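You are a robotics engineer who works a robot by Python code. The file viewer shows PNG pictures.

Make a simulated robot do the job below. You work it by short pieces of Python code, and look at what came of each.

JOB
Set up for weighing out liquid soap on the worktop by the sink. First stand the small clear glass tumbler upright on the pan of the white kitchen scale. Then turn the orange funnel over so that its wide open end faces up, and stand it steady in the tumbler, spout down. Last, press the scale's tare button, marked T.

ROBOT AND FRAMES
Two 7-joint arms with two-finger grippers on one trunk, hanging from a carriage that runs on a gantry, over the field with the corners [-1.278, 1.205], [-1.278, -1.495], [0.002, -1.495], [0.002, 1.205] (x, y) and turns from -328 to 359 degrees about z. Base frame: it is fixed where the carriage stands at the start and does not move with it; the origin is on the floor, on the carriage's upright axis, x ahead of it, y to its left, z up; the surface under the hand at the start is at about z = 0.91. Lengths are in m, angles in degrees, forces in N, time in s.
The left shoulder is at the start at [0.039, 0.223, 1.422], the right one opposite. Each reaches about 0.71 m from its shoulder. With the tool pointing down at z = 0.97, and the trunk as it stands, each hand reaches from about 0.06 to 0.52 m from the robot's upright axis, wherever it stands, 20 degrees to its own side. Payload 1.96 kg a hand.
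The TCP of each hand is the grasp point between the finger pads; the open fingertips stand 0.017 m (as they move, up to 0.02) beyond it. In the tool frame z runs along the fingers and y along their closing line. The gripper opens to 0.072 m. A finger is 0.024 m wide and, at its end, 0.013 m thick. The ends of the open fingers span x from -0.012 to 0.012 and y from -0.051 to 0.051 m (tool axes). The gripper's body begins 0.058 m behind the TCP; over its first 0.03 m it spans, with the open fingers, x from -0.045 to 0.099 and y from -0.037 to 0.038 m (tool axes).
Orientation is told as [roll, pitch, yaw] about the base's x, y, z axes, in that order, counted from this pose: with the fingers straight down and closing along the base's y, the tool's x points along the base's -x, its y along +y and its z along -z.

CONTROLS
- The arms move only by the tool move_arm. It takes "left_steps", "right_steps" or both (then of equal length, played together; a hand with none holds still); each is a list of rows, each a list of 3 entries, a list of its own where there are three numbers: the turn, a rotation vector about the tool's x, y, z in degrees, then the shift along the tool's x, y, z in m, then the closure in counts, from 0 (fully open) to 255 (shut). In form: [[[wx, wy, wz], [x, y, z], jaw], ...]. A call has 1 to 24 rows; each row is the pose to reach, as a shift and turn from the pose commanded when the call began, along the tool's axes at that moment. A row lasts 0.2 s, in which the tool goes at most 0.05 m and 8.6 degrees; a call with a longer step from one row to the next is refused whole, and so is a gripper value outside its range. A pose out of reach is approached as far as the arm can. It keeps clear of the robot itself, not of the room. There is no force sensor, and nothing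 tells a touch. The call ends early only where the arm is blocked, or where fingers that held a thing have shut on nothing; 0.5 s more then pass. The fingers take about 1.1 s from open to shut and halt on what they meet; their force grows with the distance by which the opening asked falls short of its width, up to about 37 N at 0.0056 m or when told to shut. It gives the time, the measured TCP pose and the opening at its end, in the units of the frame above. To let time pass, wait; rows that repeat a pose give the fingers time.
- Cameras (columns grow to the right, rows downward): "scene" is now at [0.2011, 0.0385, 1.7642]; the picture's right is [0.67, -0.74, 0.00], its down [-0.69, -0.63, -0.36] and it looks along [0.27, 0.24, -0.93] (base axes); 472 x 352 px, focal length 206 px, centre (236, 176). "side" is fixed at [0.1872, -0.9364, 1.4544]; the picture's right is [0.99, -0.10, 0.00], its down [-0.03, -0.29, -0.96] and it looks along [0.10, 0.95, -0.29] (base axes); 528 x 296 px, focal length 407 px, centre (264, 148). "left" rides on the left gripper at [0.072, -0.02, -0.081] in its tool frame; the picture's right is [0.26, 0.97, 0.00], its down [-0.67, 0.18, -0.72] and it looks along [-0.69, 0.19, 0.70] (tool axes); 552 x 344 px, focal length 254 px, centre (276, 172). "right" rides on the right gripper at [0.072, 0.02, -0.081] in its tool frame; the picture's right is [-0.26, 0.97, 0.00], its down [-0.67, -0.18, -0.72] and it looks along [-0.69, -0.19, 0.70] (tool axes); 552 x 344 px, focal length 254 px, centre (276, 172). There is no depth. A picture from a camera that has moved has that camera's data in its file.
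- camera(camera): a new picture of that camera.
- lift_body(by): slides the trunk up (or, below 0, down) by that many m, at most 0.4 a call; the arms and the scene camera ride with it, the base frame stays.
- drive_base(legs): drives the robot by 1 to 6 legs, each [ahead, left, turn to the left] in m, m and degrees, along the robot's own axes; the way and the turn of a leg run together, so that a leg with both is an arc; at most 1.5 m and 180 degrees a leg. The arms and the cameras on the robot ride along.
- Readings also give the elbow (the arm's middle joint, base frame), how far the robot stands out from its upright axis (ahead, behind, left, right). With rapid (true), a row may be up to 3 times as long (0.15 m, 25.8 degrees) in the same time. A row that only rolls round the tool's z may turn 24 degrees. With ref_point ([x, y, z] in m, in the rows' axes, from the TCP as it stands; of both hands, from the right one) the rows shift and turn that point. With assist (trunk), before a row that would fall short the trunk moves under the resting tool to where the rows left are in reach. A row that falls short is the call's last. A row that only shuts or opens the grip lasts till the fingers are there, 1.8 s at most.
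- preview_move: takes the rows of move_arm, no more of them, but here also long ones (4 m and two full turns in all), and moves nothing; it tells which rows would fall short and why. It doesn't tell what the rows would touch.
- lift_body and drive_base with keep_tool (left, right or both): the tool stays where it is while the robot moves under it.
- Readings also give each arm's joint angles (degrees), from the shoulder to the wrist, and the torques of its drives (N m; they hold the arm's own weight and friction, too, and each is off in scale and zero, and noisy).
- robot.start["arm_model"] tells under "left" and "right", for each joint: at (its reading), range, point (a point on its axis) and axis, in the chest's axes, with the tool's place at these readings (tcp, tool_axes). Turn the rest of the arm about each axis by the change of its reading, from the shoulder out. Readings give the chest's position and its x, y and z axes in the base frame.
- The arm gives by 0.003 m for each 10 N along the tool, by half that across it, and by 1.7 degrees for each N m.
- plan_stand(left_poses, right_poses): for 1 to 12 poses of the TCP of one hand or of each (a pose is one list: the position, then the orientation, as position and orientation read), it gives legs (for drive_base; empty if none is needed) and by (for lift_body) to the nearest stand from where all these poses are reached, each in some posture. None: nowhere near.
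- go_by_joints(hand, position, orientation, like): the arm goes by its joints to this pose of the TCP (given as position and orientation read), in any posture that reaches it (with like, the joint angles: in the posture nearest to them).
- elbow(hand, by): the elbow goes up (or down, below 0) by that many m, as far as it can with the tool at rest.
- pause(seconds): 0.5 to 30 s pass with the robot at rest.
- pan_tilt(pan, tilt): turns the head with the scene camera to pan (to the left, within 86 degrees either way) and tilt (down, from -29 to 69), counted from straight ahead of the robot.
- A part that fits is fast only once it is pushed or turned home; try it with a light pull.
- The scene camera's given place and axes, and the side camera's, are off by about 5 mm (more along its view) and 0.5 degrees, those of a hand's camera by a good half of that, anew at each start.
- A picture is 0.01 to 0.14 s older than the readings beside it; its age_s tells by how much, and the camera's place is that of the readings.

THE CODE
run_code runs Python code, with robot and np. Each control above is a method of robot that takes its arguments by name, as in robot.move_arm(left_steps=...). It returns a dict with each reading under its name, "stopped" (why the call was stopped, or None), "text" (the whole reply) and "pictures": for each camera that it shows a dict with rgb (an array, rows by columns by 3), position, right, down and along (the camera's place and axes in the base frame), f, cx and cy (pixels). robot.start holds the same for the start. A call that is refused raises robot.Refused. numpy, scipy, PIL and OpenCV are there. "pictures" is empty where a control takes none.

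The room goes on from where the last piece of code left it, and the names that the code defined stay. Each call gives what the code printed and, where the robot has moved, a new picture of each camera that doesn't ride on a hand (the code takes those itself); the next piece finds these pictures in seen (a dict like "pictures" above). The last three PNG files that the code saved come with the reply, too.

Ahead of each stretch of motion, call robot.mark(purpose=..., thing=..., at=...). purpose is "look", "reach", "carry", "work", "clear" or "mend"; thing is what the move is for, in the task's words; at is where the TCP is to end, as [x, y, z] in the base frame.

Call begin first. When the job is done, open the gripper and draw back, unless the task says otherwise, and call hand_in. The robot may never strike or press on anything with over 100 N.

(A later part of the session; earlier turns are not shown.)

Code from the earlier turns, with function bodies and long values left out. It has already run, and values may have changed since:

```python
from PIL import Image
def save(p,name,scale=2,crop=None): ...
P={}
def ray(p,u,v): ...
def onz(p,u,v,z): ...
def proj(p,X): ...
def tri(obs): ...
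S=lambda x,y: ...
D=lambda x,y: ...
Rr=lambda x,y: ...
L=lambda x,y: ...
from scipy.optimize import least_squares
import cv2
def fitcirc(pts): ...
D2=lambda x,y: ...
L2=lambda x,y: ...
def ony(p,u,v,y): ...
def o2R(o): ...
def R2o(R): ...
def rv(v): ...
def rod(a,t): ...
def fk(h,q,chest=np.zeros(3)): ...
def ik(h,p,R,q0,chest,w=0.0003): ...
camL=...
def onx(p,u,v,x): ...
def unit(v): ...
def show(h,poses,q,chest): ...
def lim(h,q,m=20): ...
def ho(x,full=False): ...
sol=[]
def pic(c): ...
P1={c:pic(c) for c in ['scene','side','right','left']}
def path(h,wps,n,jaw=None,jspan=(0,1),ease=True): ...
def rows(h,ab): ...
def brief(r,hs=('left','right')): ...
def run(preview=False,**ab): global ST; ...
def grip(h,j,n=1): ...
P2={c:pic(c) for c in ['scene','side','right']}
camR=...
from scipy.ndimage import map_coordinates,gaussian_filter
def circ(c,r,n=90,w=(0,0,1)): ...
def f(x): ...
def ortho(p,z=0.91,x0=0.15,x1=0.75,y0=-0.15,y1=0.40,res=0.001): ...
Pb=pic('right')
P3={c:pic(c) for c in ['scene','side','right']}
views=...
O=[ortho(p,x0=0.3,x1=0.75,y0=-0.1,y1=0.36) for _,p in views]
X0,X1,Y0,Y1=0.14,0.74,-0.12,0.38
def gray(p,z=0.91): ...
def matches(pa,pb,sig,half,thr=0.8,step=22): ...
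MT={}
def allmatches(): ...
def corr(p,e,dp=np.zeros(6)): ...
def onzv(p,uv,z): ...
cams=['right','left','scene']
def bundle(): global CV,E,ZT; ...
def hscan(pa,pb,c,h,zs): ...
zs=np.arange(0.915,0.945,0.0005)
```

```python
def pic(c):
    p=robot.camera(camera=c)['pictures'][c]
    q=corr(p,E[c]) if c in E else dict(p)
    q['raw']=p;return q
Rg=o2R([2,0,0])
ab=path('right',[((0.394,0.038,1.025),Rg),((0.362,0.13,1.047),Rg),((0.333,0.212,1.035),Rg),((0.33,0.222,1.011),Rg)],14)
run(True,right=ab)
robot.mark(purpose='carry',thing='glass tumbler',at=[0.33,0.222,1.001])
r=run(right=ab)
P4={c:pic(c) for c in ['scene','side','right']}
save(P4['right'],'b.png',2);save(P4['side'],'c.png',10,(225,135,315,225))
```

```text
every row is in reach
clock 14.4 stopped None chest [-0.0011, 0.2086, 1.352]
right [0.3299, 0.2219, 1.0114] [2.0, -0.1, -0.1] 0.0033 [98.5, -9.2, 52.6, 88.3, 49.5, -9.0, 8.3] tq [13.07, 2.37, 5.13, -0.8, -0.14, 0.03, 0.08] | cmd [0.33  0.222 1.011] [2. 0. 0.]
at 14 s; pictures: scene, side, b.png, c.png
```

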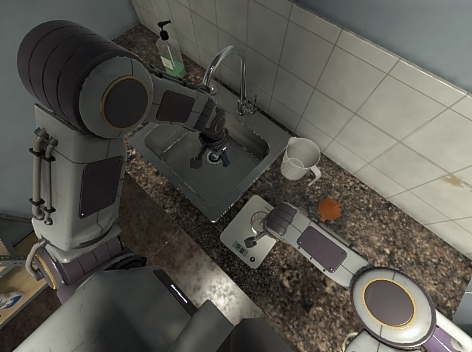

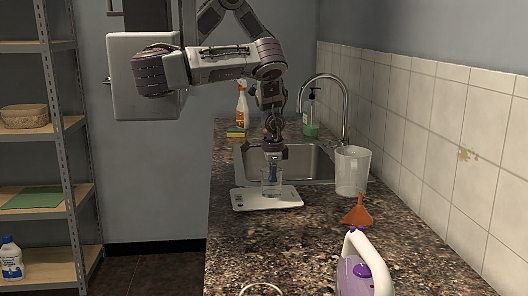

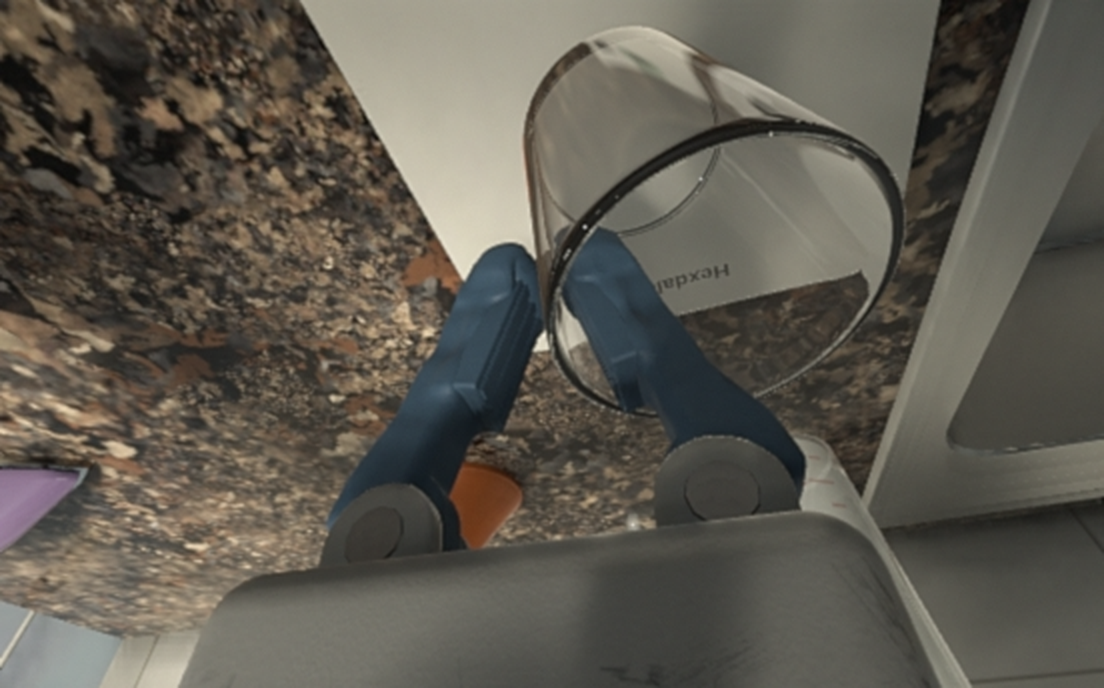

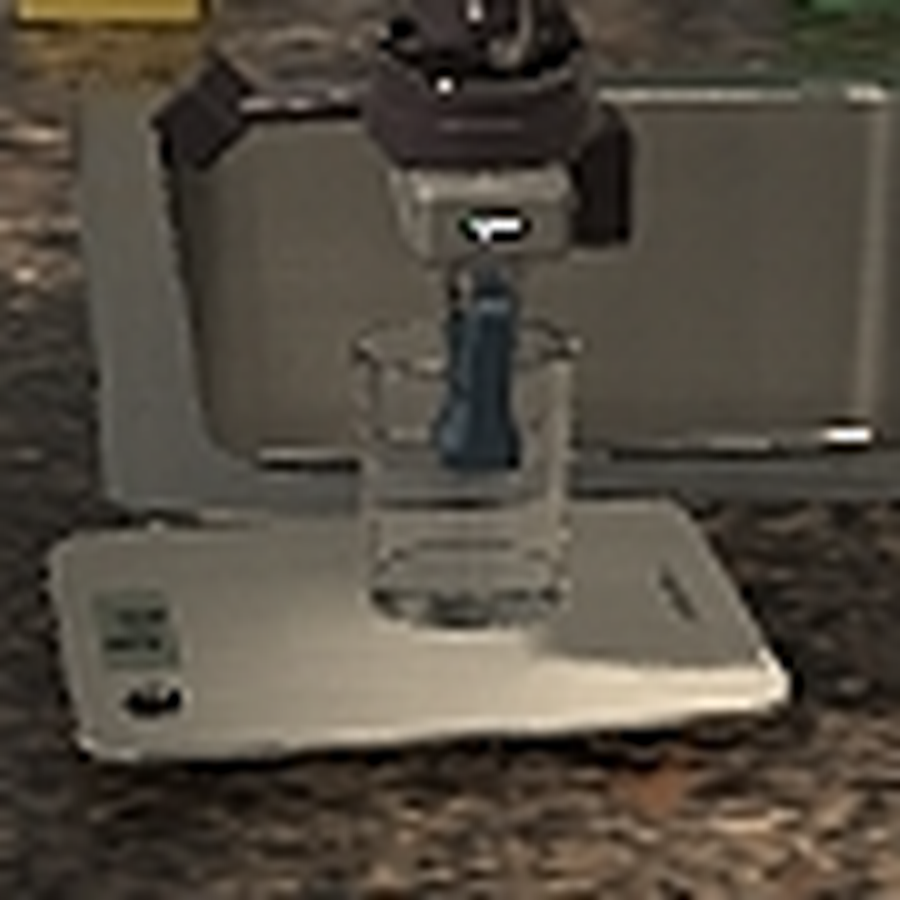

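```python
def toolcam(h,p):
    q=corr(camR if h=='right' else camL,E[h]);q['rgb']=p['rgb'];return q
def darkrim(p,c,r,w,rng_=5,n=120):
    uv=proj(p,circ(c,r,n,w));g=gaussian_filter(p['rgb'].astype('f').mean(2),1.0);rgb=p['rgb'].astype('f')
    t=np.roll(uv,-1,0)-np.roll(uv,1,0);nn=np.c_[t[:,1],-t[:,0]];nn/=np.linalg.norm(nn,axis=1)[:,None]
    ss=np.arange(-rng_,rng_+.01,0.2);out=[]
    for a,b in zip(uv,nn):
        q=a+np.outer(ss,b)-0.5
        if q.min()<0 or q[:,0].max()>550 or q[:,1].max()>342: continue
        v=map_coordinates(g,q[:,::-1].T,order=1)
        bl=map_coordinates(rgb[...,2]-rgb[...,0],q[:,::-1].T,order=1)
        k=v.argmin()
        if bl.max()<5 and 2<k<len(ss)-3 and min(v[:k].max(),v[k:].max())-v[k]>15: out.append(q[k]+0.5)
    return np.array(out)
def onplane(p,uv,c,w):
    uv=np.atleast_2d(uv)
    d=np.array(p['along'])+np.outer((uv[:,0]-p['cx'])/p['f'],p['right'])+np.outer((uv[:,1]-p['cy'])/p['f'],p['down'])
    return p['position']+d*(((c-p['position'])@w)/(d@w))[:,None]
obs=[(CV[i],darkrim(CV[i],(0.3955,0.0666,0.993),0.034,(0,0,1),rg_)) for i,rg_ in [(0,3),(1,3),(2,5),(3,7)]]
s=least_squares(lambda x:np.concatenate([np.linalg.norm(onzv(p,q,x[2])[:,:2]-x[:2],axis=1)-x[3] for p,q in obs]),[0.396,0.067,0.99,0.034],loss='cauchy',f_scale=0.0004)
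print('rim on worktop',s.x,np.median(np.abs(s.fun)));RT=s.x[3];HT=s.x[2]-ZT
def overlay(p,curves,name,scale=2,crop=None,pts=None):
    im=cv2.resize(p['rgb'],None,fx=scale,fy=scale,interpolation=cv2.INTER_CUBIC)
    for X in curves:
        for u,v in proj(p,X)*scale: cv2.circle(im,(int(u),int(v)),1,(0,255,0),-1)
    if pts is not None:
        for u,v in pts*scale: cv2.circle(im,(int(u),int(v)),1,(255,0,255),-1)
    im=Image.fromarray(im)
    if crop: im=im.crop([c*scale for c in crop])
    im.save(name)
def fitrim(p,q,c,w,r):
    def f(x):
        ww=rv([x[3],x[4],0])@w
        return np.linalg.norm(onplane(p,q,x[:3],ww)-x[:3],axis=1)-r
    s=least_squares(f,np.r_[c,0,0],loss='cauchy',f_scale=0.0004,x_scale=[.001]*3+[1,1])
    return s.x[:3],rv([s.x[3],s.x[4],0])@w,np.median(np.abs(s.fun))
for nm,p,q in [('a',P3['right'],[(680,165),(780,146),(870,178),(906,250),(880,325),(800,392),(620,414),(560,380),(538,315),(570,240)]),('b',P4['right'],[(670,157),(770,127),(860,150),(897,215),(875,295),(790,378),(605,403),(565,370),(551,300),(585,227)])]:
    t=toolcam('right',p)
    c,w,e=fitrim(t,np.array(q)/2,[0,0.034,-0.01],np.array([0,0,-1.]),RT)
    q=darkrim(t,c,RT,w,5);c,w,e=fitrim(t,q,c,w,RT);print(c,w,e,np.degrees(np.arcsin(w[:2])))
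    overlay(t,[circ(c,RT,90,w),circ(c-w*HT,0.031,90,w)],nm+'.png',pts=q)
```

```text
rim on worktop [0.3957 0.0663 0.9932 0.0339] 0.00032229951627705394
[-0.001   0.0322 -0.0088] [ 0.0191  0.0283 -0.9994] 9.63191056377044e-05 [1.0939 1.6225]
[-0.0011  0.0345 -0.005 ] [ 0.0406  0.1368 -0.9898] 0.00012861879497827813 [2.3241 7.8648]
at 14 s; pictures: a.png, b.png
```

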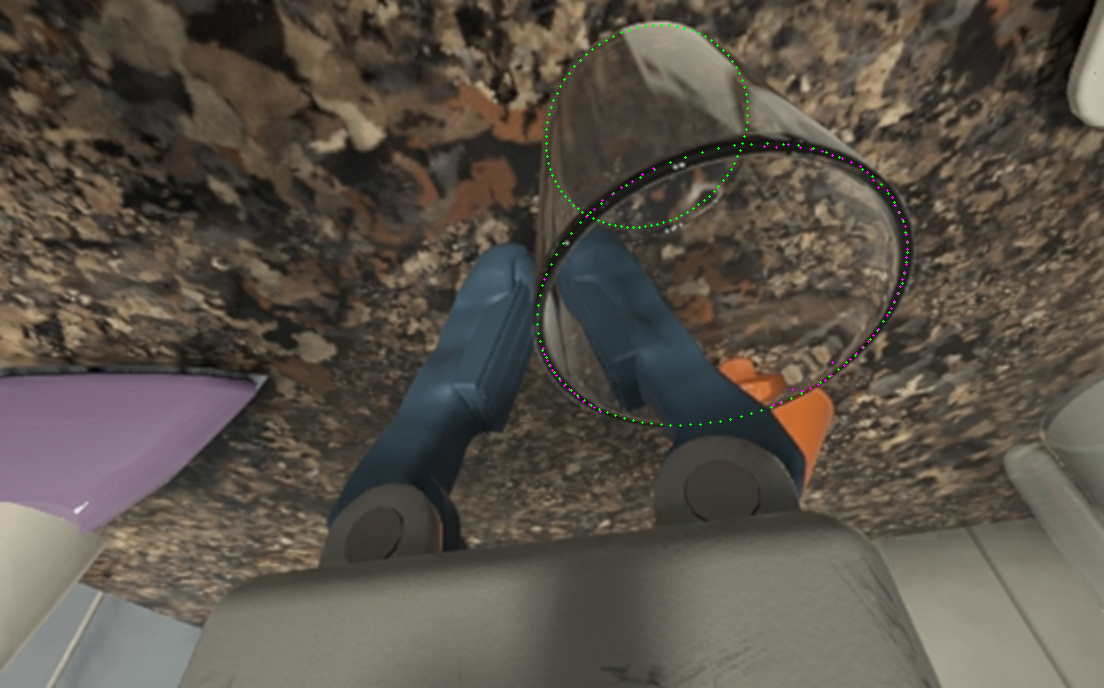

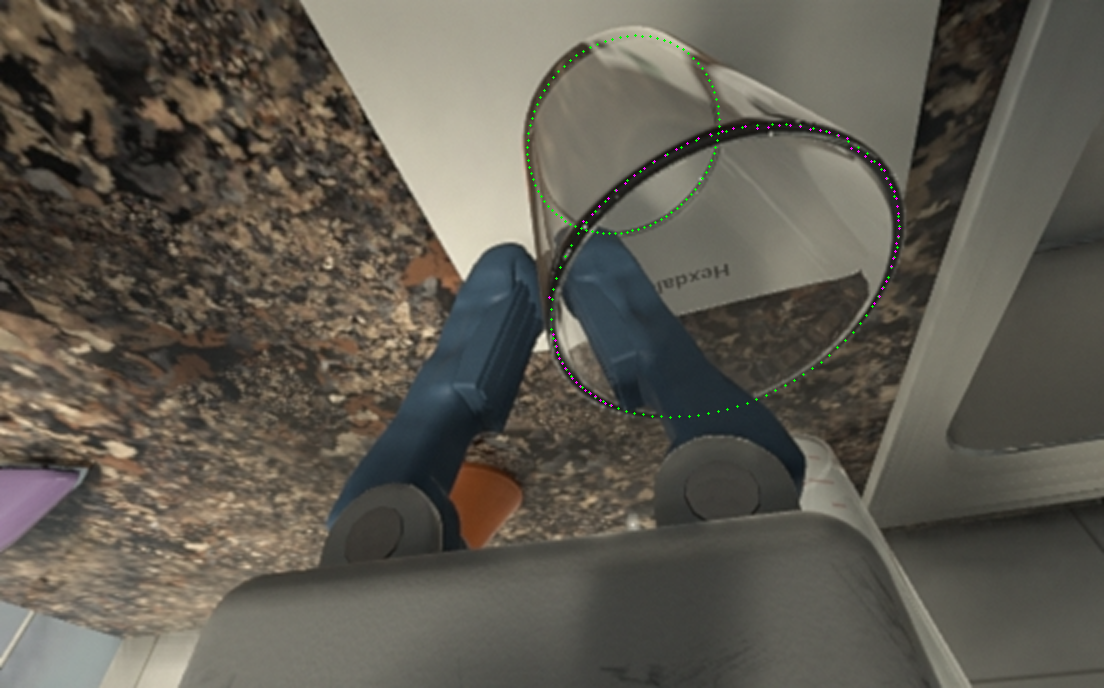

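```python
r=run(right=path('right',[((0.33,0.222,1.0003),o2R([8,0,0]))],4))
P5={c:pic(c) for c in ['scene','side','right']}
t=toolcam('right',P5['right']);q=darkrim(t,c,RT,w,6);print(fitrim(t,q,c,w,RT))
save(P5['right'],'b.png',2);save(P5['scene'],'c.png',12,(215,190,295,270))
```

```text
clock 15.6 stopped None chest [-0.001, 0.2085, 1.3521]
right [0.3285, 0.2222, 1.0003] [8.1, -0.1, -0.1] 0.0033 [96.5, -4.0, 52.0, 91.4, 43.5, -4.7, 6.0] tq [12.43, 1.17, 5.27, -0.7, -0.43, 0.06, 0.08] | cmd [0.33   0.222  1.0003] [8. 0. 0.]
(array([-0.0011,  0.0345, -0.005 ]), array([ 0.0408,  0.1337, -0.9902]), np.float64(0.00011634686294591245))
at 16 s; pictures: scene, side, b.png, c.png
```

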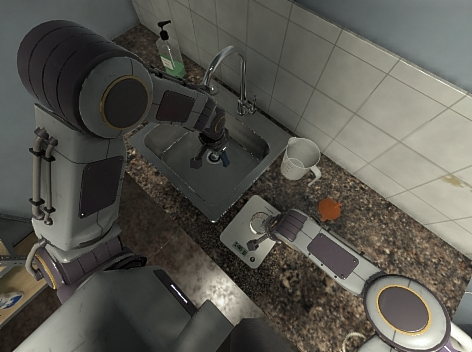

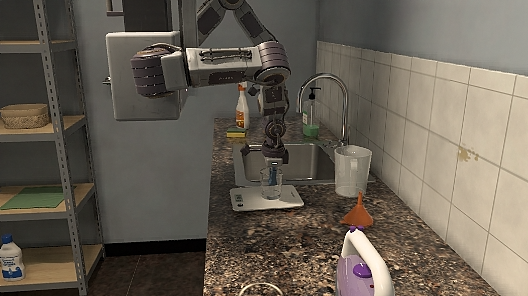

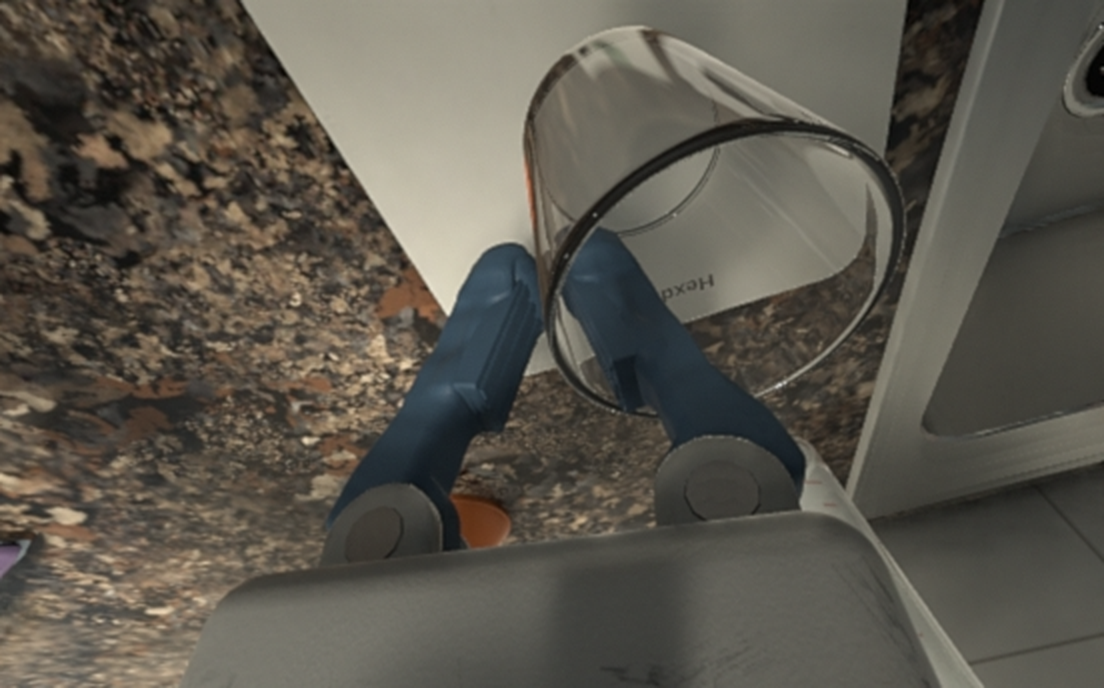

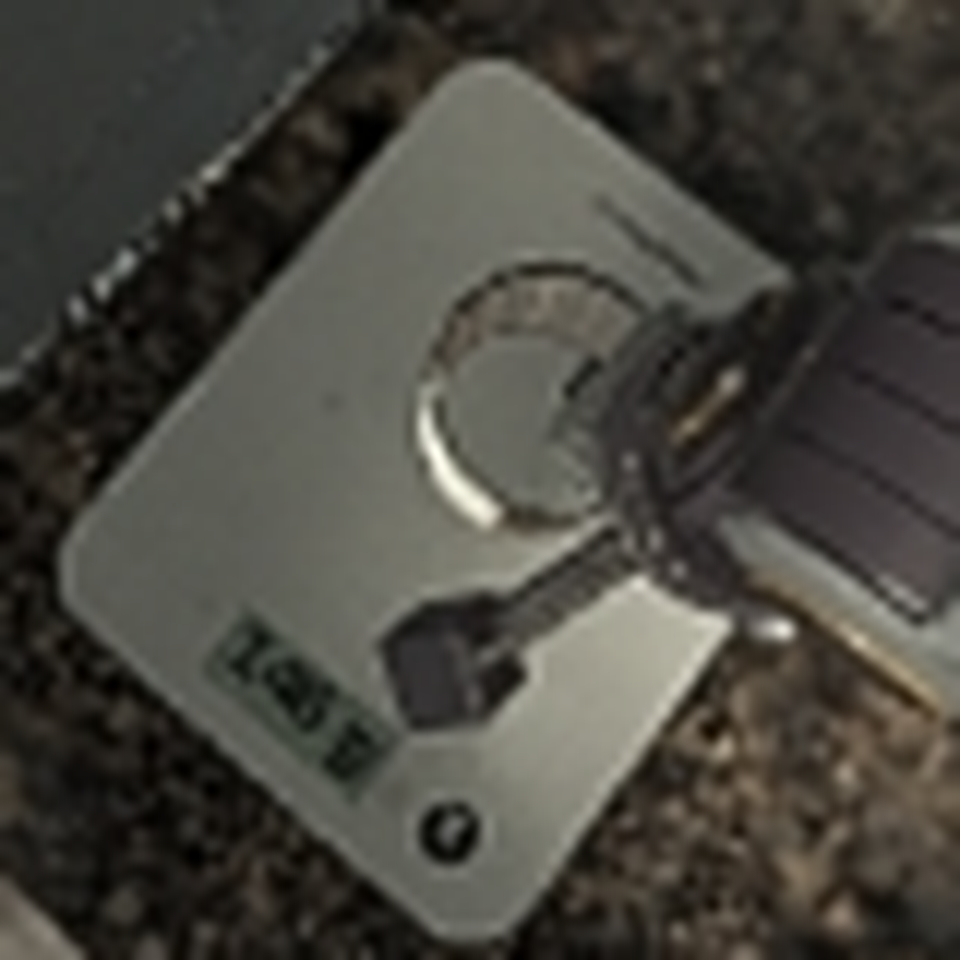

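```python
robot.mark(purpose='clear',thing='glass tumbler',at=[0.33,0.218,1.05])
r=grip('right',150)
P6={c:pic(c) for c in ['scene','side','right']}
q=darkrim(P6['right'],(0.3305,0.2555,1.011),RT,(0,0,1),8)
print('tumbler',fitcirc(onzv(P6['right'],q,1.011)))
tip=tri([(CV[6],170+704/6,100+443/6),(CV[4],90+23.7,50+81.5),(CV[7],210+912/7,130+517/7)]);print(tip)
SP=np.array([tip[0][0],tip[0][1],0.979])
RF=o2R([0,-45,10]);pF=SP-0.011*RF[:,2]
ab=path('right',[((0.33,0.218,1.05),o2R([8,0,0])),((0.40,0.15,1.072),o2R([4,-22,5])),(pF-0.05*RF[:,2],RF)],14)
run(True,right=ab)
```

```text
clock 16.5 stopped None chest [-0.001, 0.2086, 1.352]
right [0.3283, 0.2215, 0.9987] [8.2, -0.1, -0.1] 0.0301 [96.3, -4.0, 51.9, 91.3, 43.3, -4.6, 5.9] tq [12.74, 1.3, 5.38, -0.39, -0.16, 0.02, 0.12] | cmd [0.33   0.222  1.0003] [8. 0. 0.]
tumbler (array([0.3308, 0.255 ]), np.float64(0.034360156618901364), np.float64(0.0036521188600611224))
(array([0.5651, 0.095 , 0.9979]), [array([ 0.1, -0.1]), array([-0.,  0.]), array([-0.1,  0.1])])
every row is in reach
at 17 s; pictures: scene, side
```

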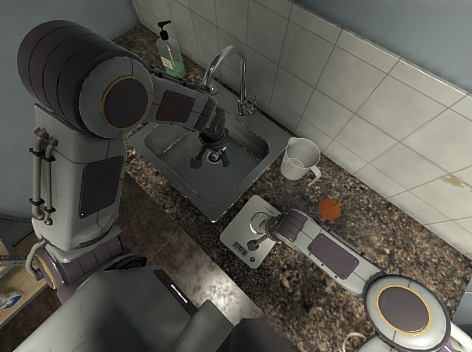

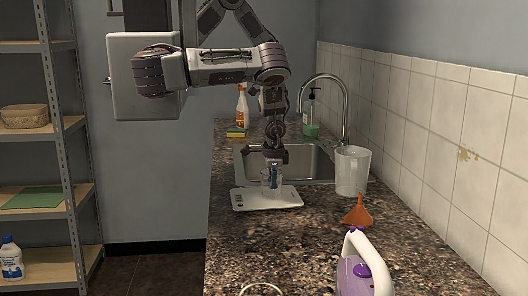

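```python
chest=np.array([-0.001,0.2086,1.352])
tabdir=np.array([np.cos(np.radians(185)),np.sin(np.radians(185)),0])
for psi in [-5,10,25,40]:
    RFp=o2R([0,-45,psi]);qRF,e,a=ik('right',SP-0.011*RFp[:,2],RFp,np.array([92,0,35,70,20,10,-15.]),chest)
    tt=RFp.T@tabdir
    def g(x):
        d=ho(x,True);Rr_=fk('right',x[:7],chest)[1]
        return np.r_[ho(x),10*max(0,(Rr_@tt)@d['r']-np.cos(np.radians(52))),30*max(0,d['c'][0]-0.49)]
    s=least_squares(g,sol[0][1],x_scale=30,max_nfev=200)
    print(psi,qRF.round(),round(e,4),round(s.cost,3),s.x.round());print({k:v.round(2).tolist() for k,v in ho(s.x,True).items()},'tab',(fk('right',s.x[:7])[1]@tt).round(2))
overlay(P6['right'],[circ((0.3308,0.255,1.011),RT)],'a.png',pts=q)
```

```text
-5 [88. -2. 33. 62. 29. 23. -9.] 0.0 0.452 [ 88.  19.  47.  77. -34.  -7.  63. 120.  27.   5. 115. -53.  16.  76.]
{'c': [0.49, 0.31, 1.18], 'w': [-0.06, 0.88, 0.46], 'r': [-0.99, 0.0, -0.13], 'zr': [0.36, 0.92, -0.18], 'xr': [-0.44, 0.33, 0.83], 'zl': [0.62, -0.72, -0.31], 'xl': [-0.12, -0.47, 0.88], 'er': [0.29, -0.08, 1.32], 'el': [0.26, 0.55, 1.44], 'wr': [0.4, 0.03, 1.19], 'wl': [0.31, 0.5, 1.25]} tab [-0.7  -0.37  0.61]
10 [ 91.   3.  26.  67.  11.  21. -23.] 0.0 0.37 [ 92.  19.  36.  83. -46.   4.  56. 119.  25.  10. 115. -49.  20.  81.]
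{'c': [0.49, 0.29, 1.18], 'w': [-0.06, 0.9, 0.43], 'r': [-1.0, -0.02, -0.08], 'zr': [0.47, 0.87, -0.12], 'xr': [-0.55, 0.4, 0.73], 'zl': [0.62, -0.72, -0.31], 'xl': [-0.06, -0.44, 0.9], 'er': [0.29, -0.08, 1.34], 'el': [0.26, 0.54, 1.44], 'wr': [0.38, 0.01, 1.18], 'wl': [0.32, 0.48, 1.26]} tab [-0.66 -0.36  0.66]
25 [ 90.   7.  21.  66.  -5.  13. -38.] 0.0 0.328 [ 93.  20.  32.  82. -50.   3.  55. 118.  23.  14. 116. -48.  25.  81.]
{'c': [0.49, 0.27, 1.18], 'w': [-0.08, 0.9, 0.42], 'r': [-1.0, -0.04, -0.09], 'zr': [0.47, 0.88, -0.11], 'xr': [-0.58, 0.4, 0.71], 'zl': [0.63, -0.71, -0.3], 'xl': [-0.06, -0.43, 0.9], 'er': [0.29, -0.09, 1.34], 'el': [0.27, 0.53, 1.44], 'wr': [0.39, -0.01, 1.18], 'wl': [0.32, 0.46, 1.25]} tab [-0.47 -0.41  0.78]
40 [ 87.  10.  19.  58. -17.  -1. -51.] 0.0 0.324 [ 91.  21.  33.  77. -52.  -5.  61. 117.  21.  16. 116. -47.  30.  74.]
{'c': [0.49, 0.26, 1.19], 'w': [-0.12, 0.87, 0.47], 'r': [-0.98, -0.04, -0.19], 'zr': [0.4, 0.91, -0.09], 'xr': [-0.58, 0.32, 0.75], 'zl': [0.66, -0.69, -0.28], 'xl': [-0.14, -0.48, 0.86], 'er': [0.29, -0.09, 1.33], 'el': [0.27, 0.52, 1.44], 'wr': [0.4, -0.02, 1.17], 'wl': [0.32, 0.45, 1.25]} tab [-0.16 -0.48  0.86]
at 17 s; pictures: a.png
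```

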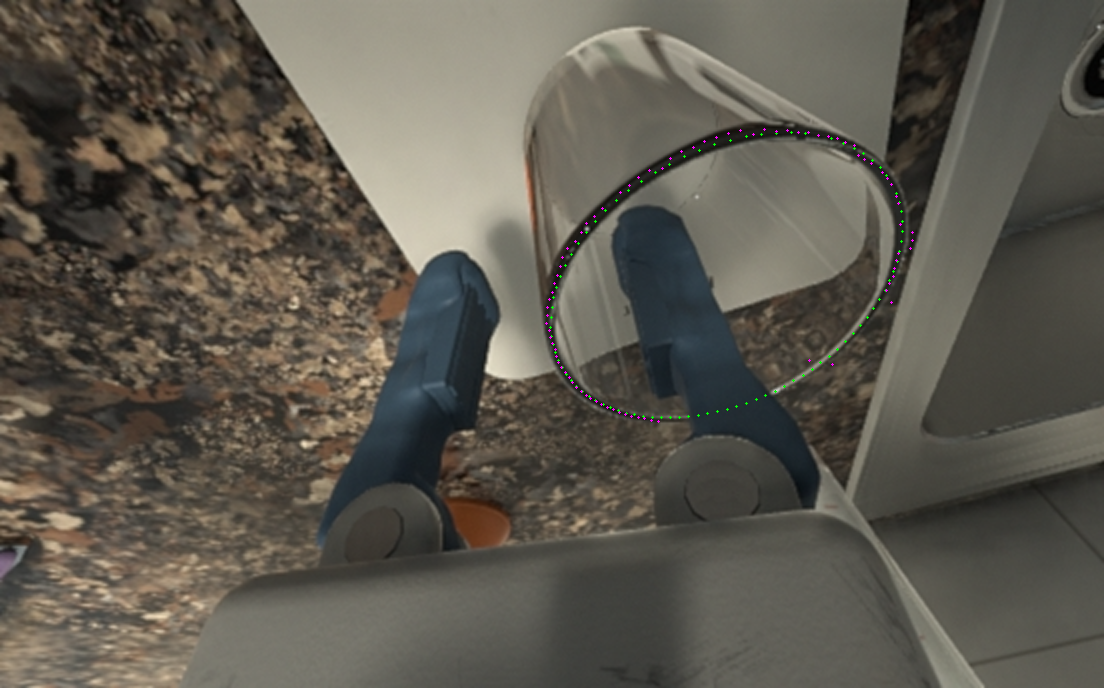

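```python
RF=o2R([0,-45,25]);pF=SP-0.011*RF[:,2]
ab=path('right',[((0.33,0.218,1.048),o2R([8,0,0])),((0.395,0.155,1.072),o2R([4,-20,11])),(pF-0.045*RF[:,2],RF)],13)
run(True,right=ab)
robot.mark(purpose='reach',thing='orange funnel',at=pF.tolist())
r=run(right=ab)
P7={c:pic(c) for c in ['scene','side','right']}
save(P7['right'],'b.png',2);save(P7['scene'],'c.png',12,(215,190,295,270))
```

```text
every row is in reach
clock 19.7 stopped None chest [-0.001, 0.2087, 1.3525]
right [0.5289, 0.0786, 1.0186] [-0.2, -45.1, 25.2] 0.0301 [96.5, 18.8, 31.0, 83.3, 0.3, 19.0, -50.0] tq [14.65, 0.08, 4.11, -2.13, -1.07, 0.38, 0.06] | cmd [0.5293 0.0782 1.0186] [  0. -45.  25.]
at 20 s; pictures: scene, side, b.png, c.png
```

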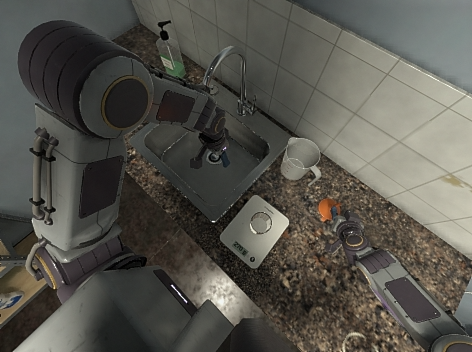

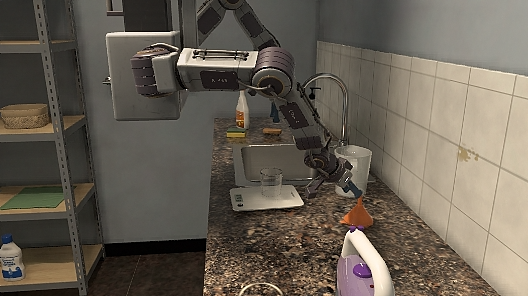

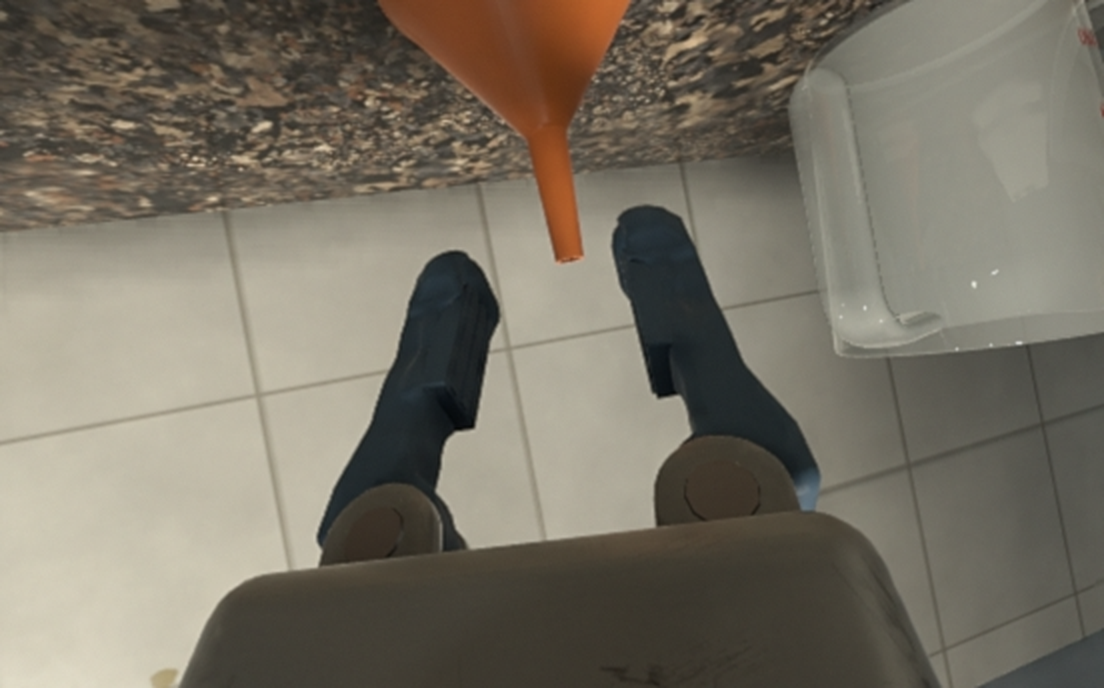

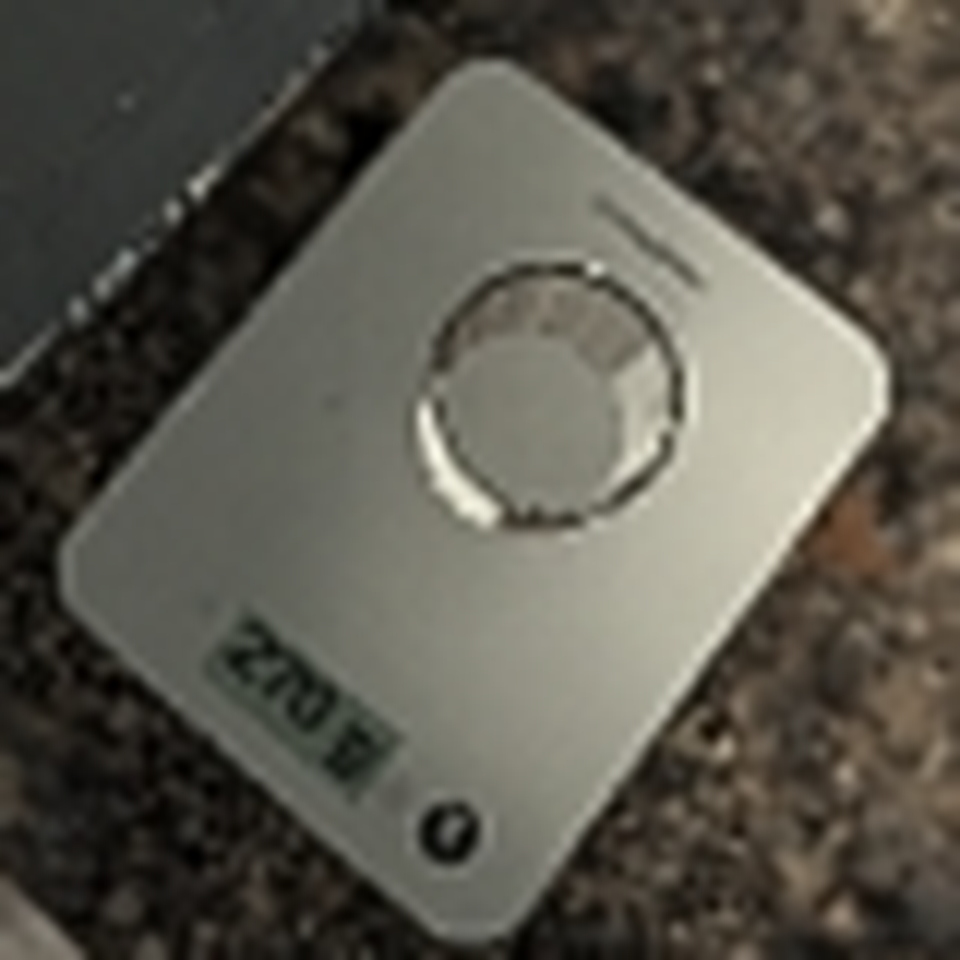

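```python
pr=P7['right']
tip=tri([(CV[4],90+23.7,50+81.5),(CV[7],210+912/7,130+517/7),(pr,569/2,259/2)]);print(tip)
neck=tri([(CV[4],90+35.3,50+67.5),(pr,548/2,134/2)]);print(neck)
def orange(p):
    a=p['rgb'].astype('f');return (a[...,0]-a[...,2])/(a[...,0]+a[...,2]+20)
def contour(p,seed,thr=0.33,k=4):
    o=cv2.resize(orange(p),None,fx=k,fy=k,interpolation=cv2.INTER_CUBIC)
    m=cv2.morphologyEx((o>thr).astype('u1'),cv2.MORPH_OPEN,np.ones((7,7),'u1'))
    n,lab=cv2.connectedComponents(m);m=(lab==lab[int(seed[1]*k),int(seed[0]*k)]).astype('u1')
    c=max(cv2.findContours(m,cv2.RETR_EXTERNAL,cv2.CHAIN_APPROX_NONE)[0],key=len)[:,0]
    return (c[::k]+0.5)/k
def prof(p,uv,c):
    out=[]
    for u,v in uv:
        o,d=ray(p,u,v);t=((c[:2]-o[:2])@d[:2])/(d[:2]@d[:2]);X=o+t*d
        out.append((X[2]-ZT,np.linalg.norm(X[:2]-c[:2])))
    return np.array(out)
ct=contour(pr,(265,20));pf=prof(pr,ct[ct[:,1]>1],tip[0]);print(pf[::12].round(4).tolist())
c0=tip[0].copy();c0[2]=ZT
overlay(CV[4],[circ(c0,0.042),circ(c0+[0,0,0.003],0.041),circ(c0+[0,0,0.051],0.006,20),circ(tip[0],0.004,16)],'a.png',8,(90,50,190,150))
overlay(CV[2],[circ(c0,0.042),circ(c0+[0,0,0.003],0.041)],'b.png',10,(335,125,415,205))
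```

```text
(array([0.5639, 0.0957, 1.0004]), [array([-0.4,  0.5]), array([-0.1,  0.1]), array([ 0.2, -0.8])])
(array([0.5644, 0.0967, 0.9634]), [array([-0.2,  0.2]), array([ 0.4, -0.7])])
[[0.0143, 0.0393], [0.0195, 0.0356], [0.0252, 0.031], [0.0307, 0.0255], [0.0368, 0.0199], [0.0429, 0.0144], [0.0503, 0.0093], [0.0578, 0.0056], [0.0649, 0.0054], [0.0722, 0.0047], [0.0793, 0.0043], [0.0865, 0.0038], [0.0924, 0.0017], [0.09, 0.0038], [0.083, 0.0042], [0.076, 0.0045], [0.069, 0.0049], [0.062, 0.0053], [0.0551, 0.006], [0.0492, 0.0103], [0.0435, 0.0147], [0.0382, 0.0197], [0.0338, 0.024], [0.029, 0.028]]
at 20 s; pictures: a.png, b.png
```

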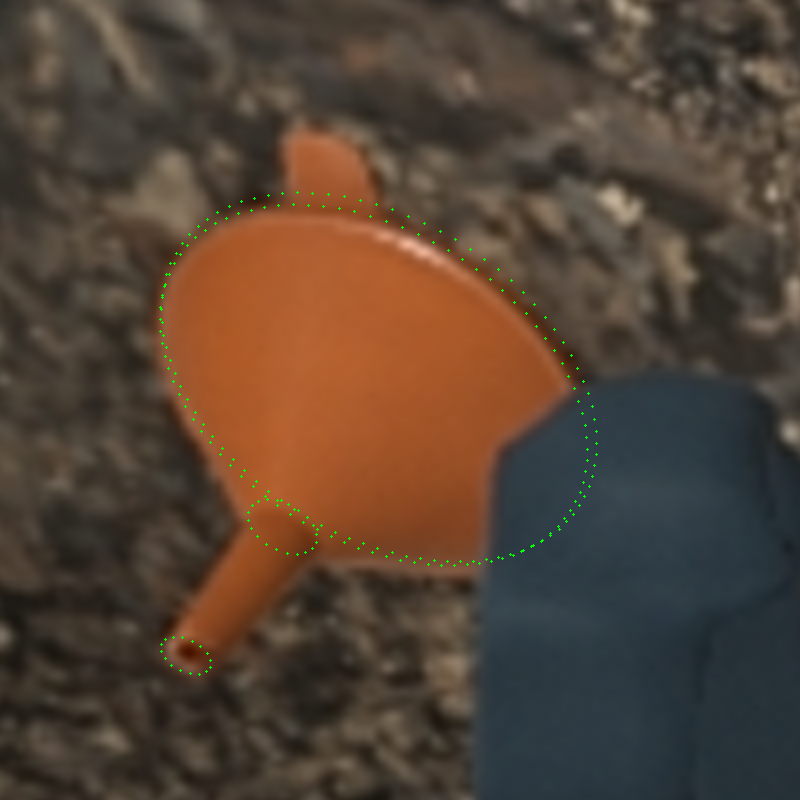

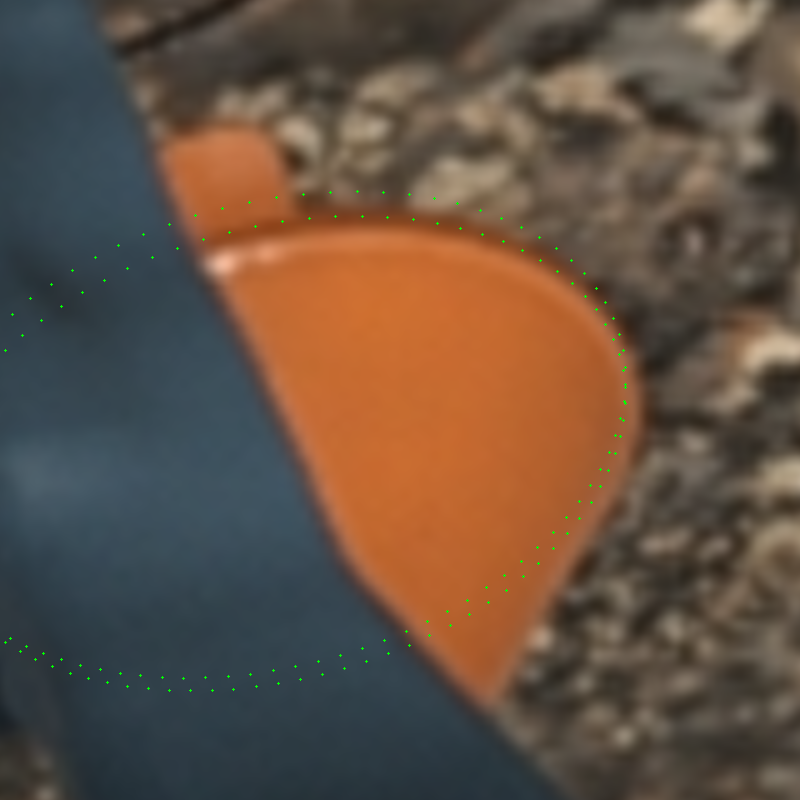

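```python
SP=np.array([0.5645,0.096,0.982]);pF=SP-0.010*RF[:,2]
robot.mark(purpose='reach',thing='orange funnel',at=pF.tolist())
r=run(right=path('right',[(pF,RF)],5))
P8a=pic('right')
r=grip('right',255)
P8={c:pic(c) for c in ['scene','side','right']}
save(P8a,'a.png',2);save(P8['right'],'b.png',2);save(P8['side'],'c.png',10,(300,150,390,240))
```

```text
clock 21.1 stopped None chest [-0.001, 0.2087, 1.3525]
right [0.5567, 0.0938, 0.9887] [-0.2, -45.0, 25.2] 0.0301 [87.8, 12.2, 32.3, 66.6, -0.1, 12.7, -48.4] tq [15.68, 0.18, 3.76, -2.77, -0.96, 0.5, 0.11] | cmd [0.5581 0.093  0.9891] [  0. -45.  25.]
clock 22.0 stopped None chest [-0.001, 0.2086, 1.3525]
right [0.5567, 0.0939, 0.9886] [-0.1, -45.1, 25.2] 0.0119 [87.8, 12.2, 32.3, 66.6, -0.1, 12.7, -48.4] tq [16.43, 0.67, 3.48, -2.34, -0.96, 0.47, 0.08] | cmd [0.5581 0.093  0.9891] [  0. -45.  25.]
at 22 s; pictures: scene, side, a.png, b.png, c.png
```

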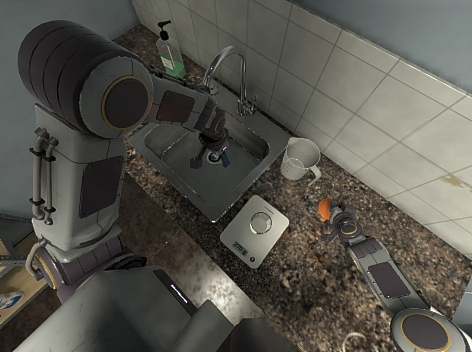

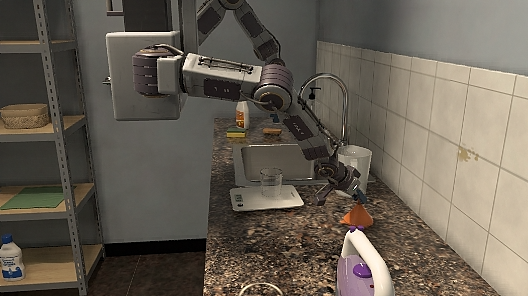

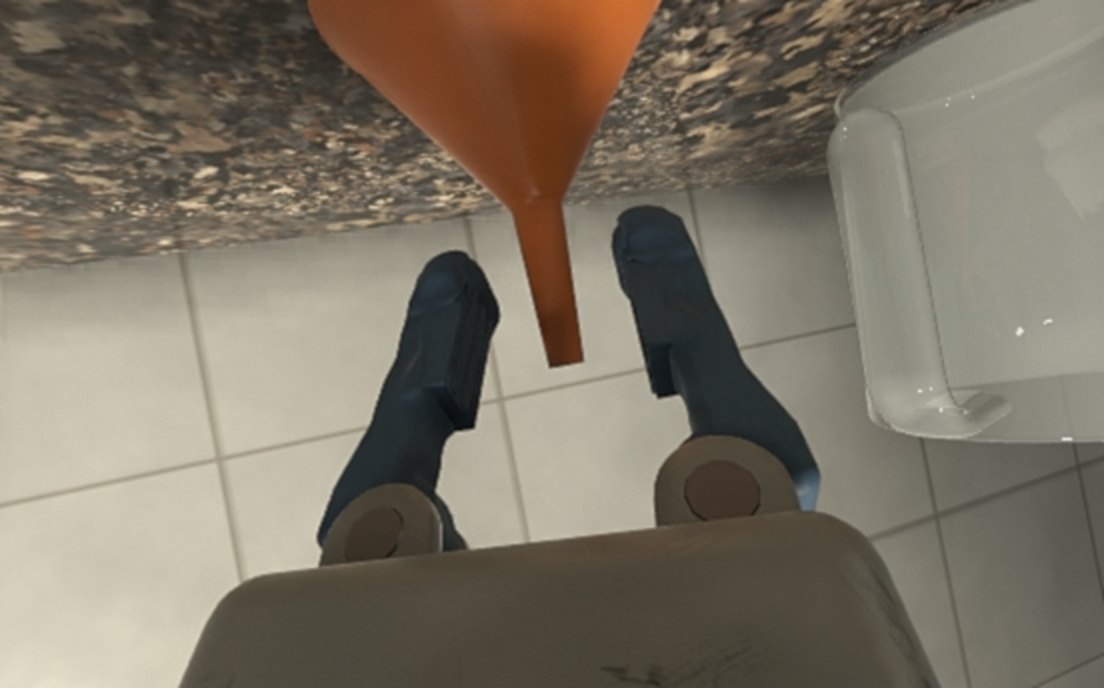

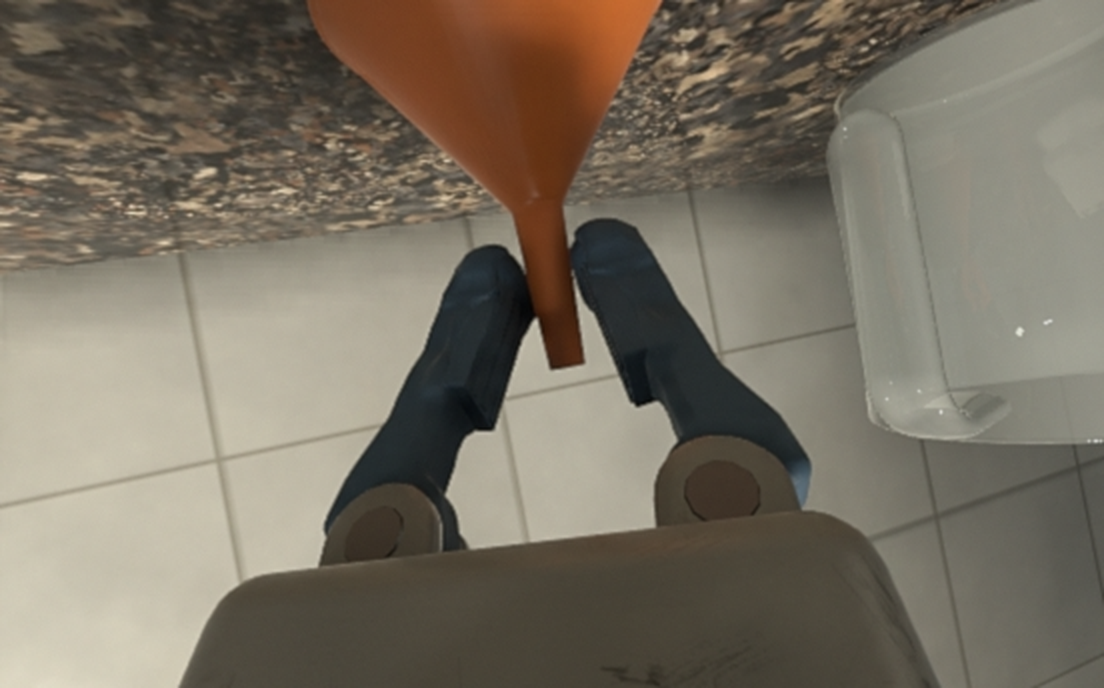

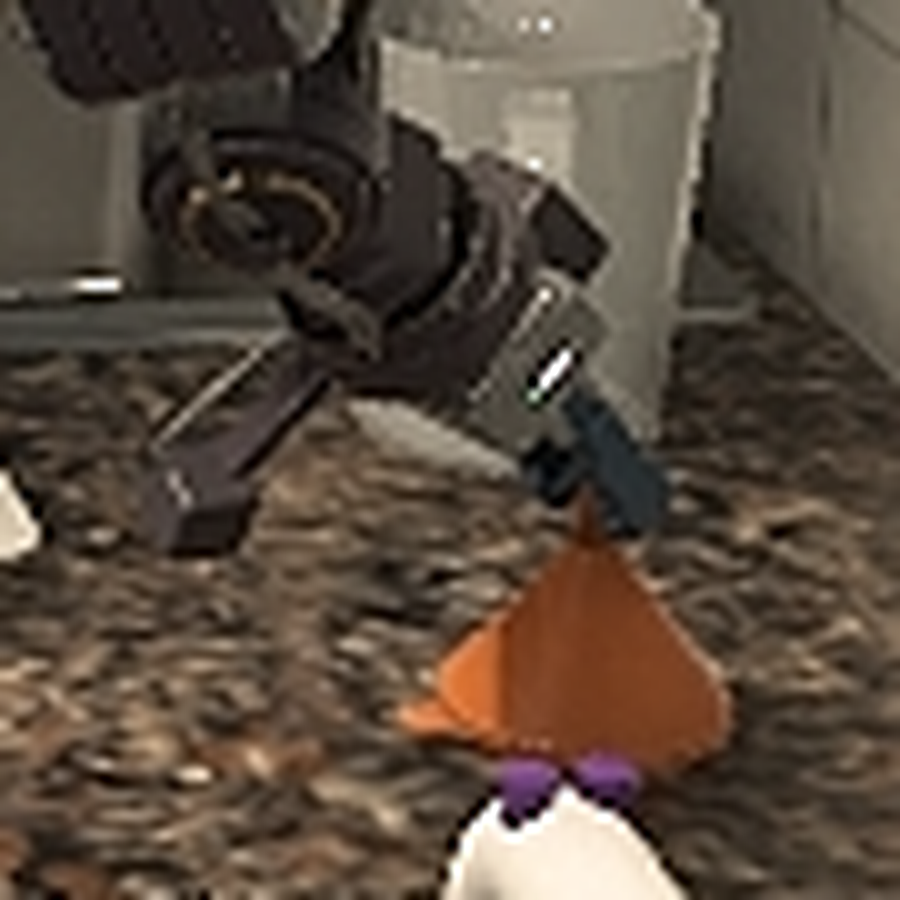

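```python
def rays(p,uv):
    d=np.array(p['along'])+np.outer((uv[:,0]-p['cx'])/p['f'],p['right'])+np.outer((uv[:,1]-p['cy'])/p['f'],p['down'])
    return d/np.linalg.norm(d,axis=1)[:,None]
def sdf2(rr,hh,sh):
    R,hb,hn,rn,H,rt=sh
    V=np.array([(-1,0),(R,0),(R,hb),(rn,hn),(rt,H),(-1,H)]);dm=np.full(rr.shape,9.)
    for a,b in zip(V[:-1],V[1:]):
        e=b-a;t=np.clip(((rr-a[0])*e[0]+(hh-a[1])*e[1])/(e@e),0,1)
        dm=np.minimum(dm,np.hypot(rr-a[0]-t*e[0],hh-a[1]-t*e[1]))
    ins=(hh>0)&(hh<H)&(rr<np.interp(hh,[0,hb,hn,H],[R,R,rn,rt]))
    return np.where(ins,-dm,dm)
def sil(p,uv,c,w,sh):
    d=rays(p,uv);o=np.array(p['position']);t0=d@(c-0.04*w-o)
    X=o+d[:,None]*(t0[:,None]+np.linspace(-.065,.065,261))[...,None]-c
    hh=-X@w;rr=np.sqrt(np.maximum(0,(X**2).sum(-1)-hh**2))
    return sdf2(rr,hh,sh).min(1)*p['f']/t0
def fcurves(c,w,sh):
    R,hb,hn,rn,H,rt=sh
    return [circ(c,R,90,w),circ(c-hb*w,R,90,w),circ(c-hn*w,rn,16,w),circ(c-H*w,rt,12,w)]
ob=[(CV[4],contour(CV[4],(132,98))),(CV[2],contour(CV[2],(380,170))),(pr,contour(pr,(265,20))),(P8a,contour(P8a,(265,20))),(CV[7],contour(CV[7],(329,210))),(CV[6],contour(CV[6],(282,181))),(CV[3],contour(CV[3],(408,208)))]
def clean(p,q):
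    a=p['rgb'].astype('f');bl=cv2.dilate(((a[...,2]-a[...,0])>8).astype('u1'),np.ones((7,7),'u1'))
    return q[(q[:,1]>1.5)&(q[:,0]<550)&(bl[q[:,1].astype(int),q[:,0].astype(int)]==0)]
ob=[(p,clean(p,q)[::2]) for p,q in ob]
def f(x): return np.concatenate([sil(p,q,np.r_[x[:2],ZT]+x[9+3*k:12+3*k],np.array([0,0,-1.]),x[2:8])-x[8] for k,(p,q) in enumerate(ob)]+[x[9:]/0.001])
s=least_squares(f,np.r_[0.5645,0.096,0.042,0.007,0.055,0.006,0.092,0.0036,0,np.zeros(21)],loss='soft_l1',f_scale=0.5,x_scale=np.r_[[.001]*8,1,[.001]*21],diff_step=None,max_nfev=30)
print(s.x,np.median(np.abs(s.fun)));SH=s.x[2:8];print('half angle',np.degrees(np.arctan2(SH[0]-SH[3],SH[2]-SH[1])))
cF=np.r_[s.x[:2],ZT];dn=np.array([0,0,-1.])
overlay(CV[4],fcurves(cF+s.x[9:12],dn,SH),'a.png',8,(90,50,190,150),ob[0][1])
overlay(CV[2],fcurves(cF+s.x[12:15],dn,SH),'b.png',10,(335,125,415,205),ob[1][1])
overlay(P8a,fcurves(cF+s.x[18:21],dn,SH),'c.png',5,(140,0,350,200),ob[3][1])
```

```text
[ 0.5666  0.0966  0.0466 -0.0071  0.0491  0.0058  0.0875  0.0037  0.0721
 -0.0011 -0.0019  0.0001 -0.0004  0.0005  0.      0.0007  0.0003  0.004
  0.0016  0.0013  0.0037 -0.0004 -0.0002 -0.0001 -0.0003 -0.0001 -0.0001
  0.0118  0.0002 -0.0004] 0.1270037641784887
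half angle 36.060704787120876
at 22 s; pictures: a.png, b.png, c.png
```

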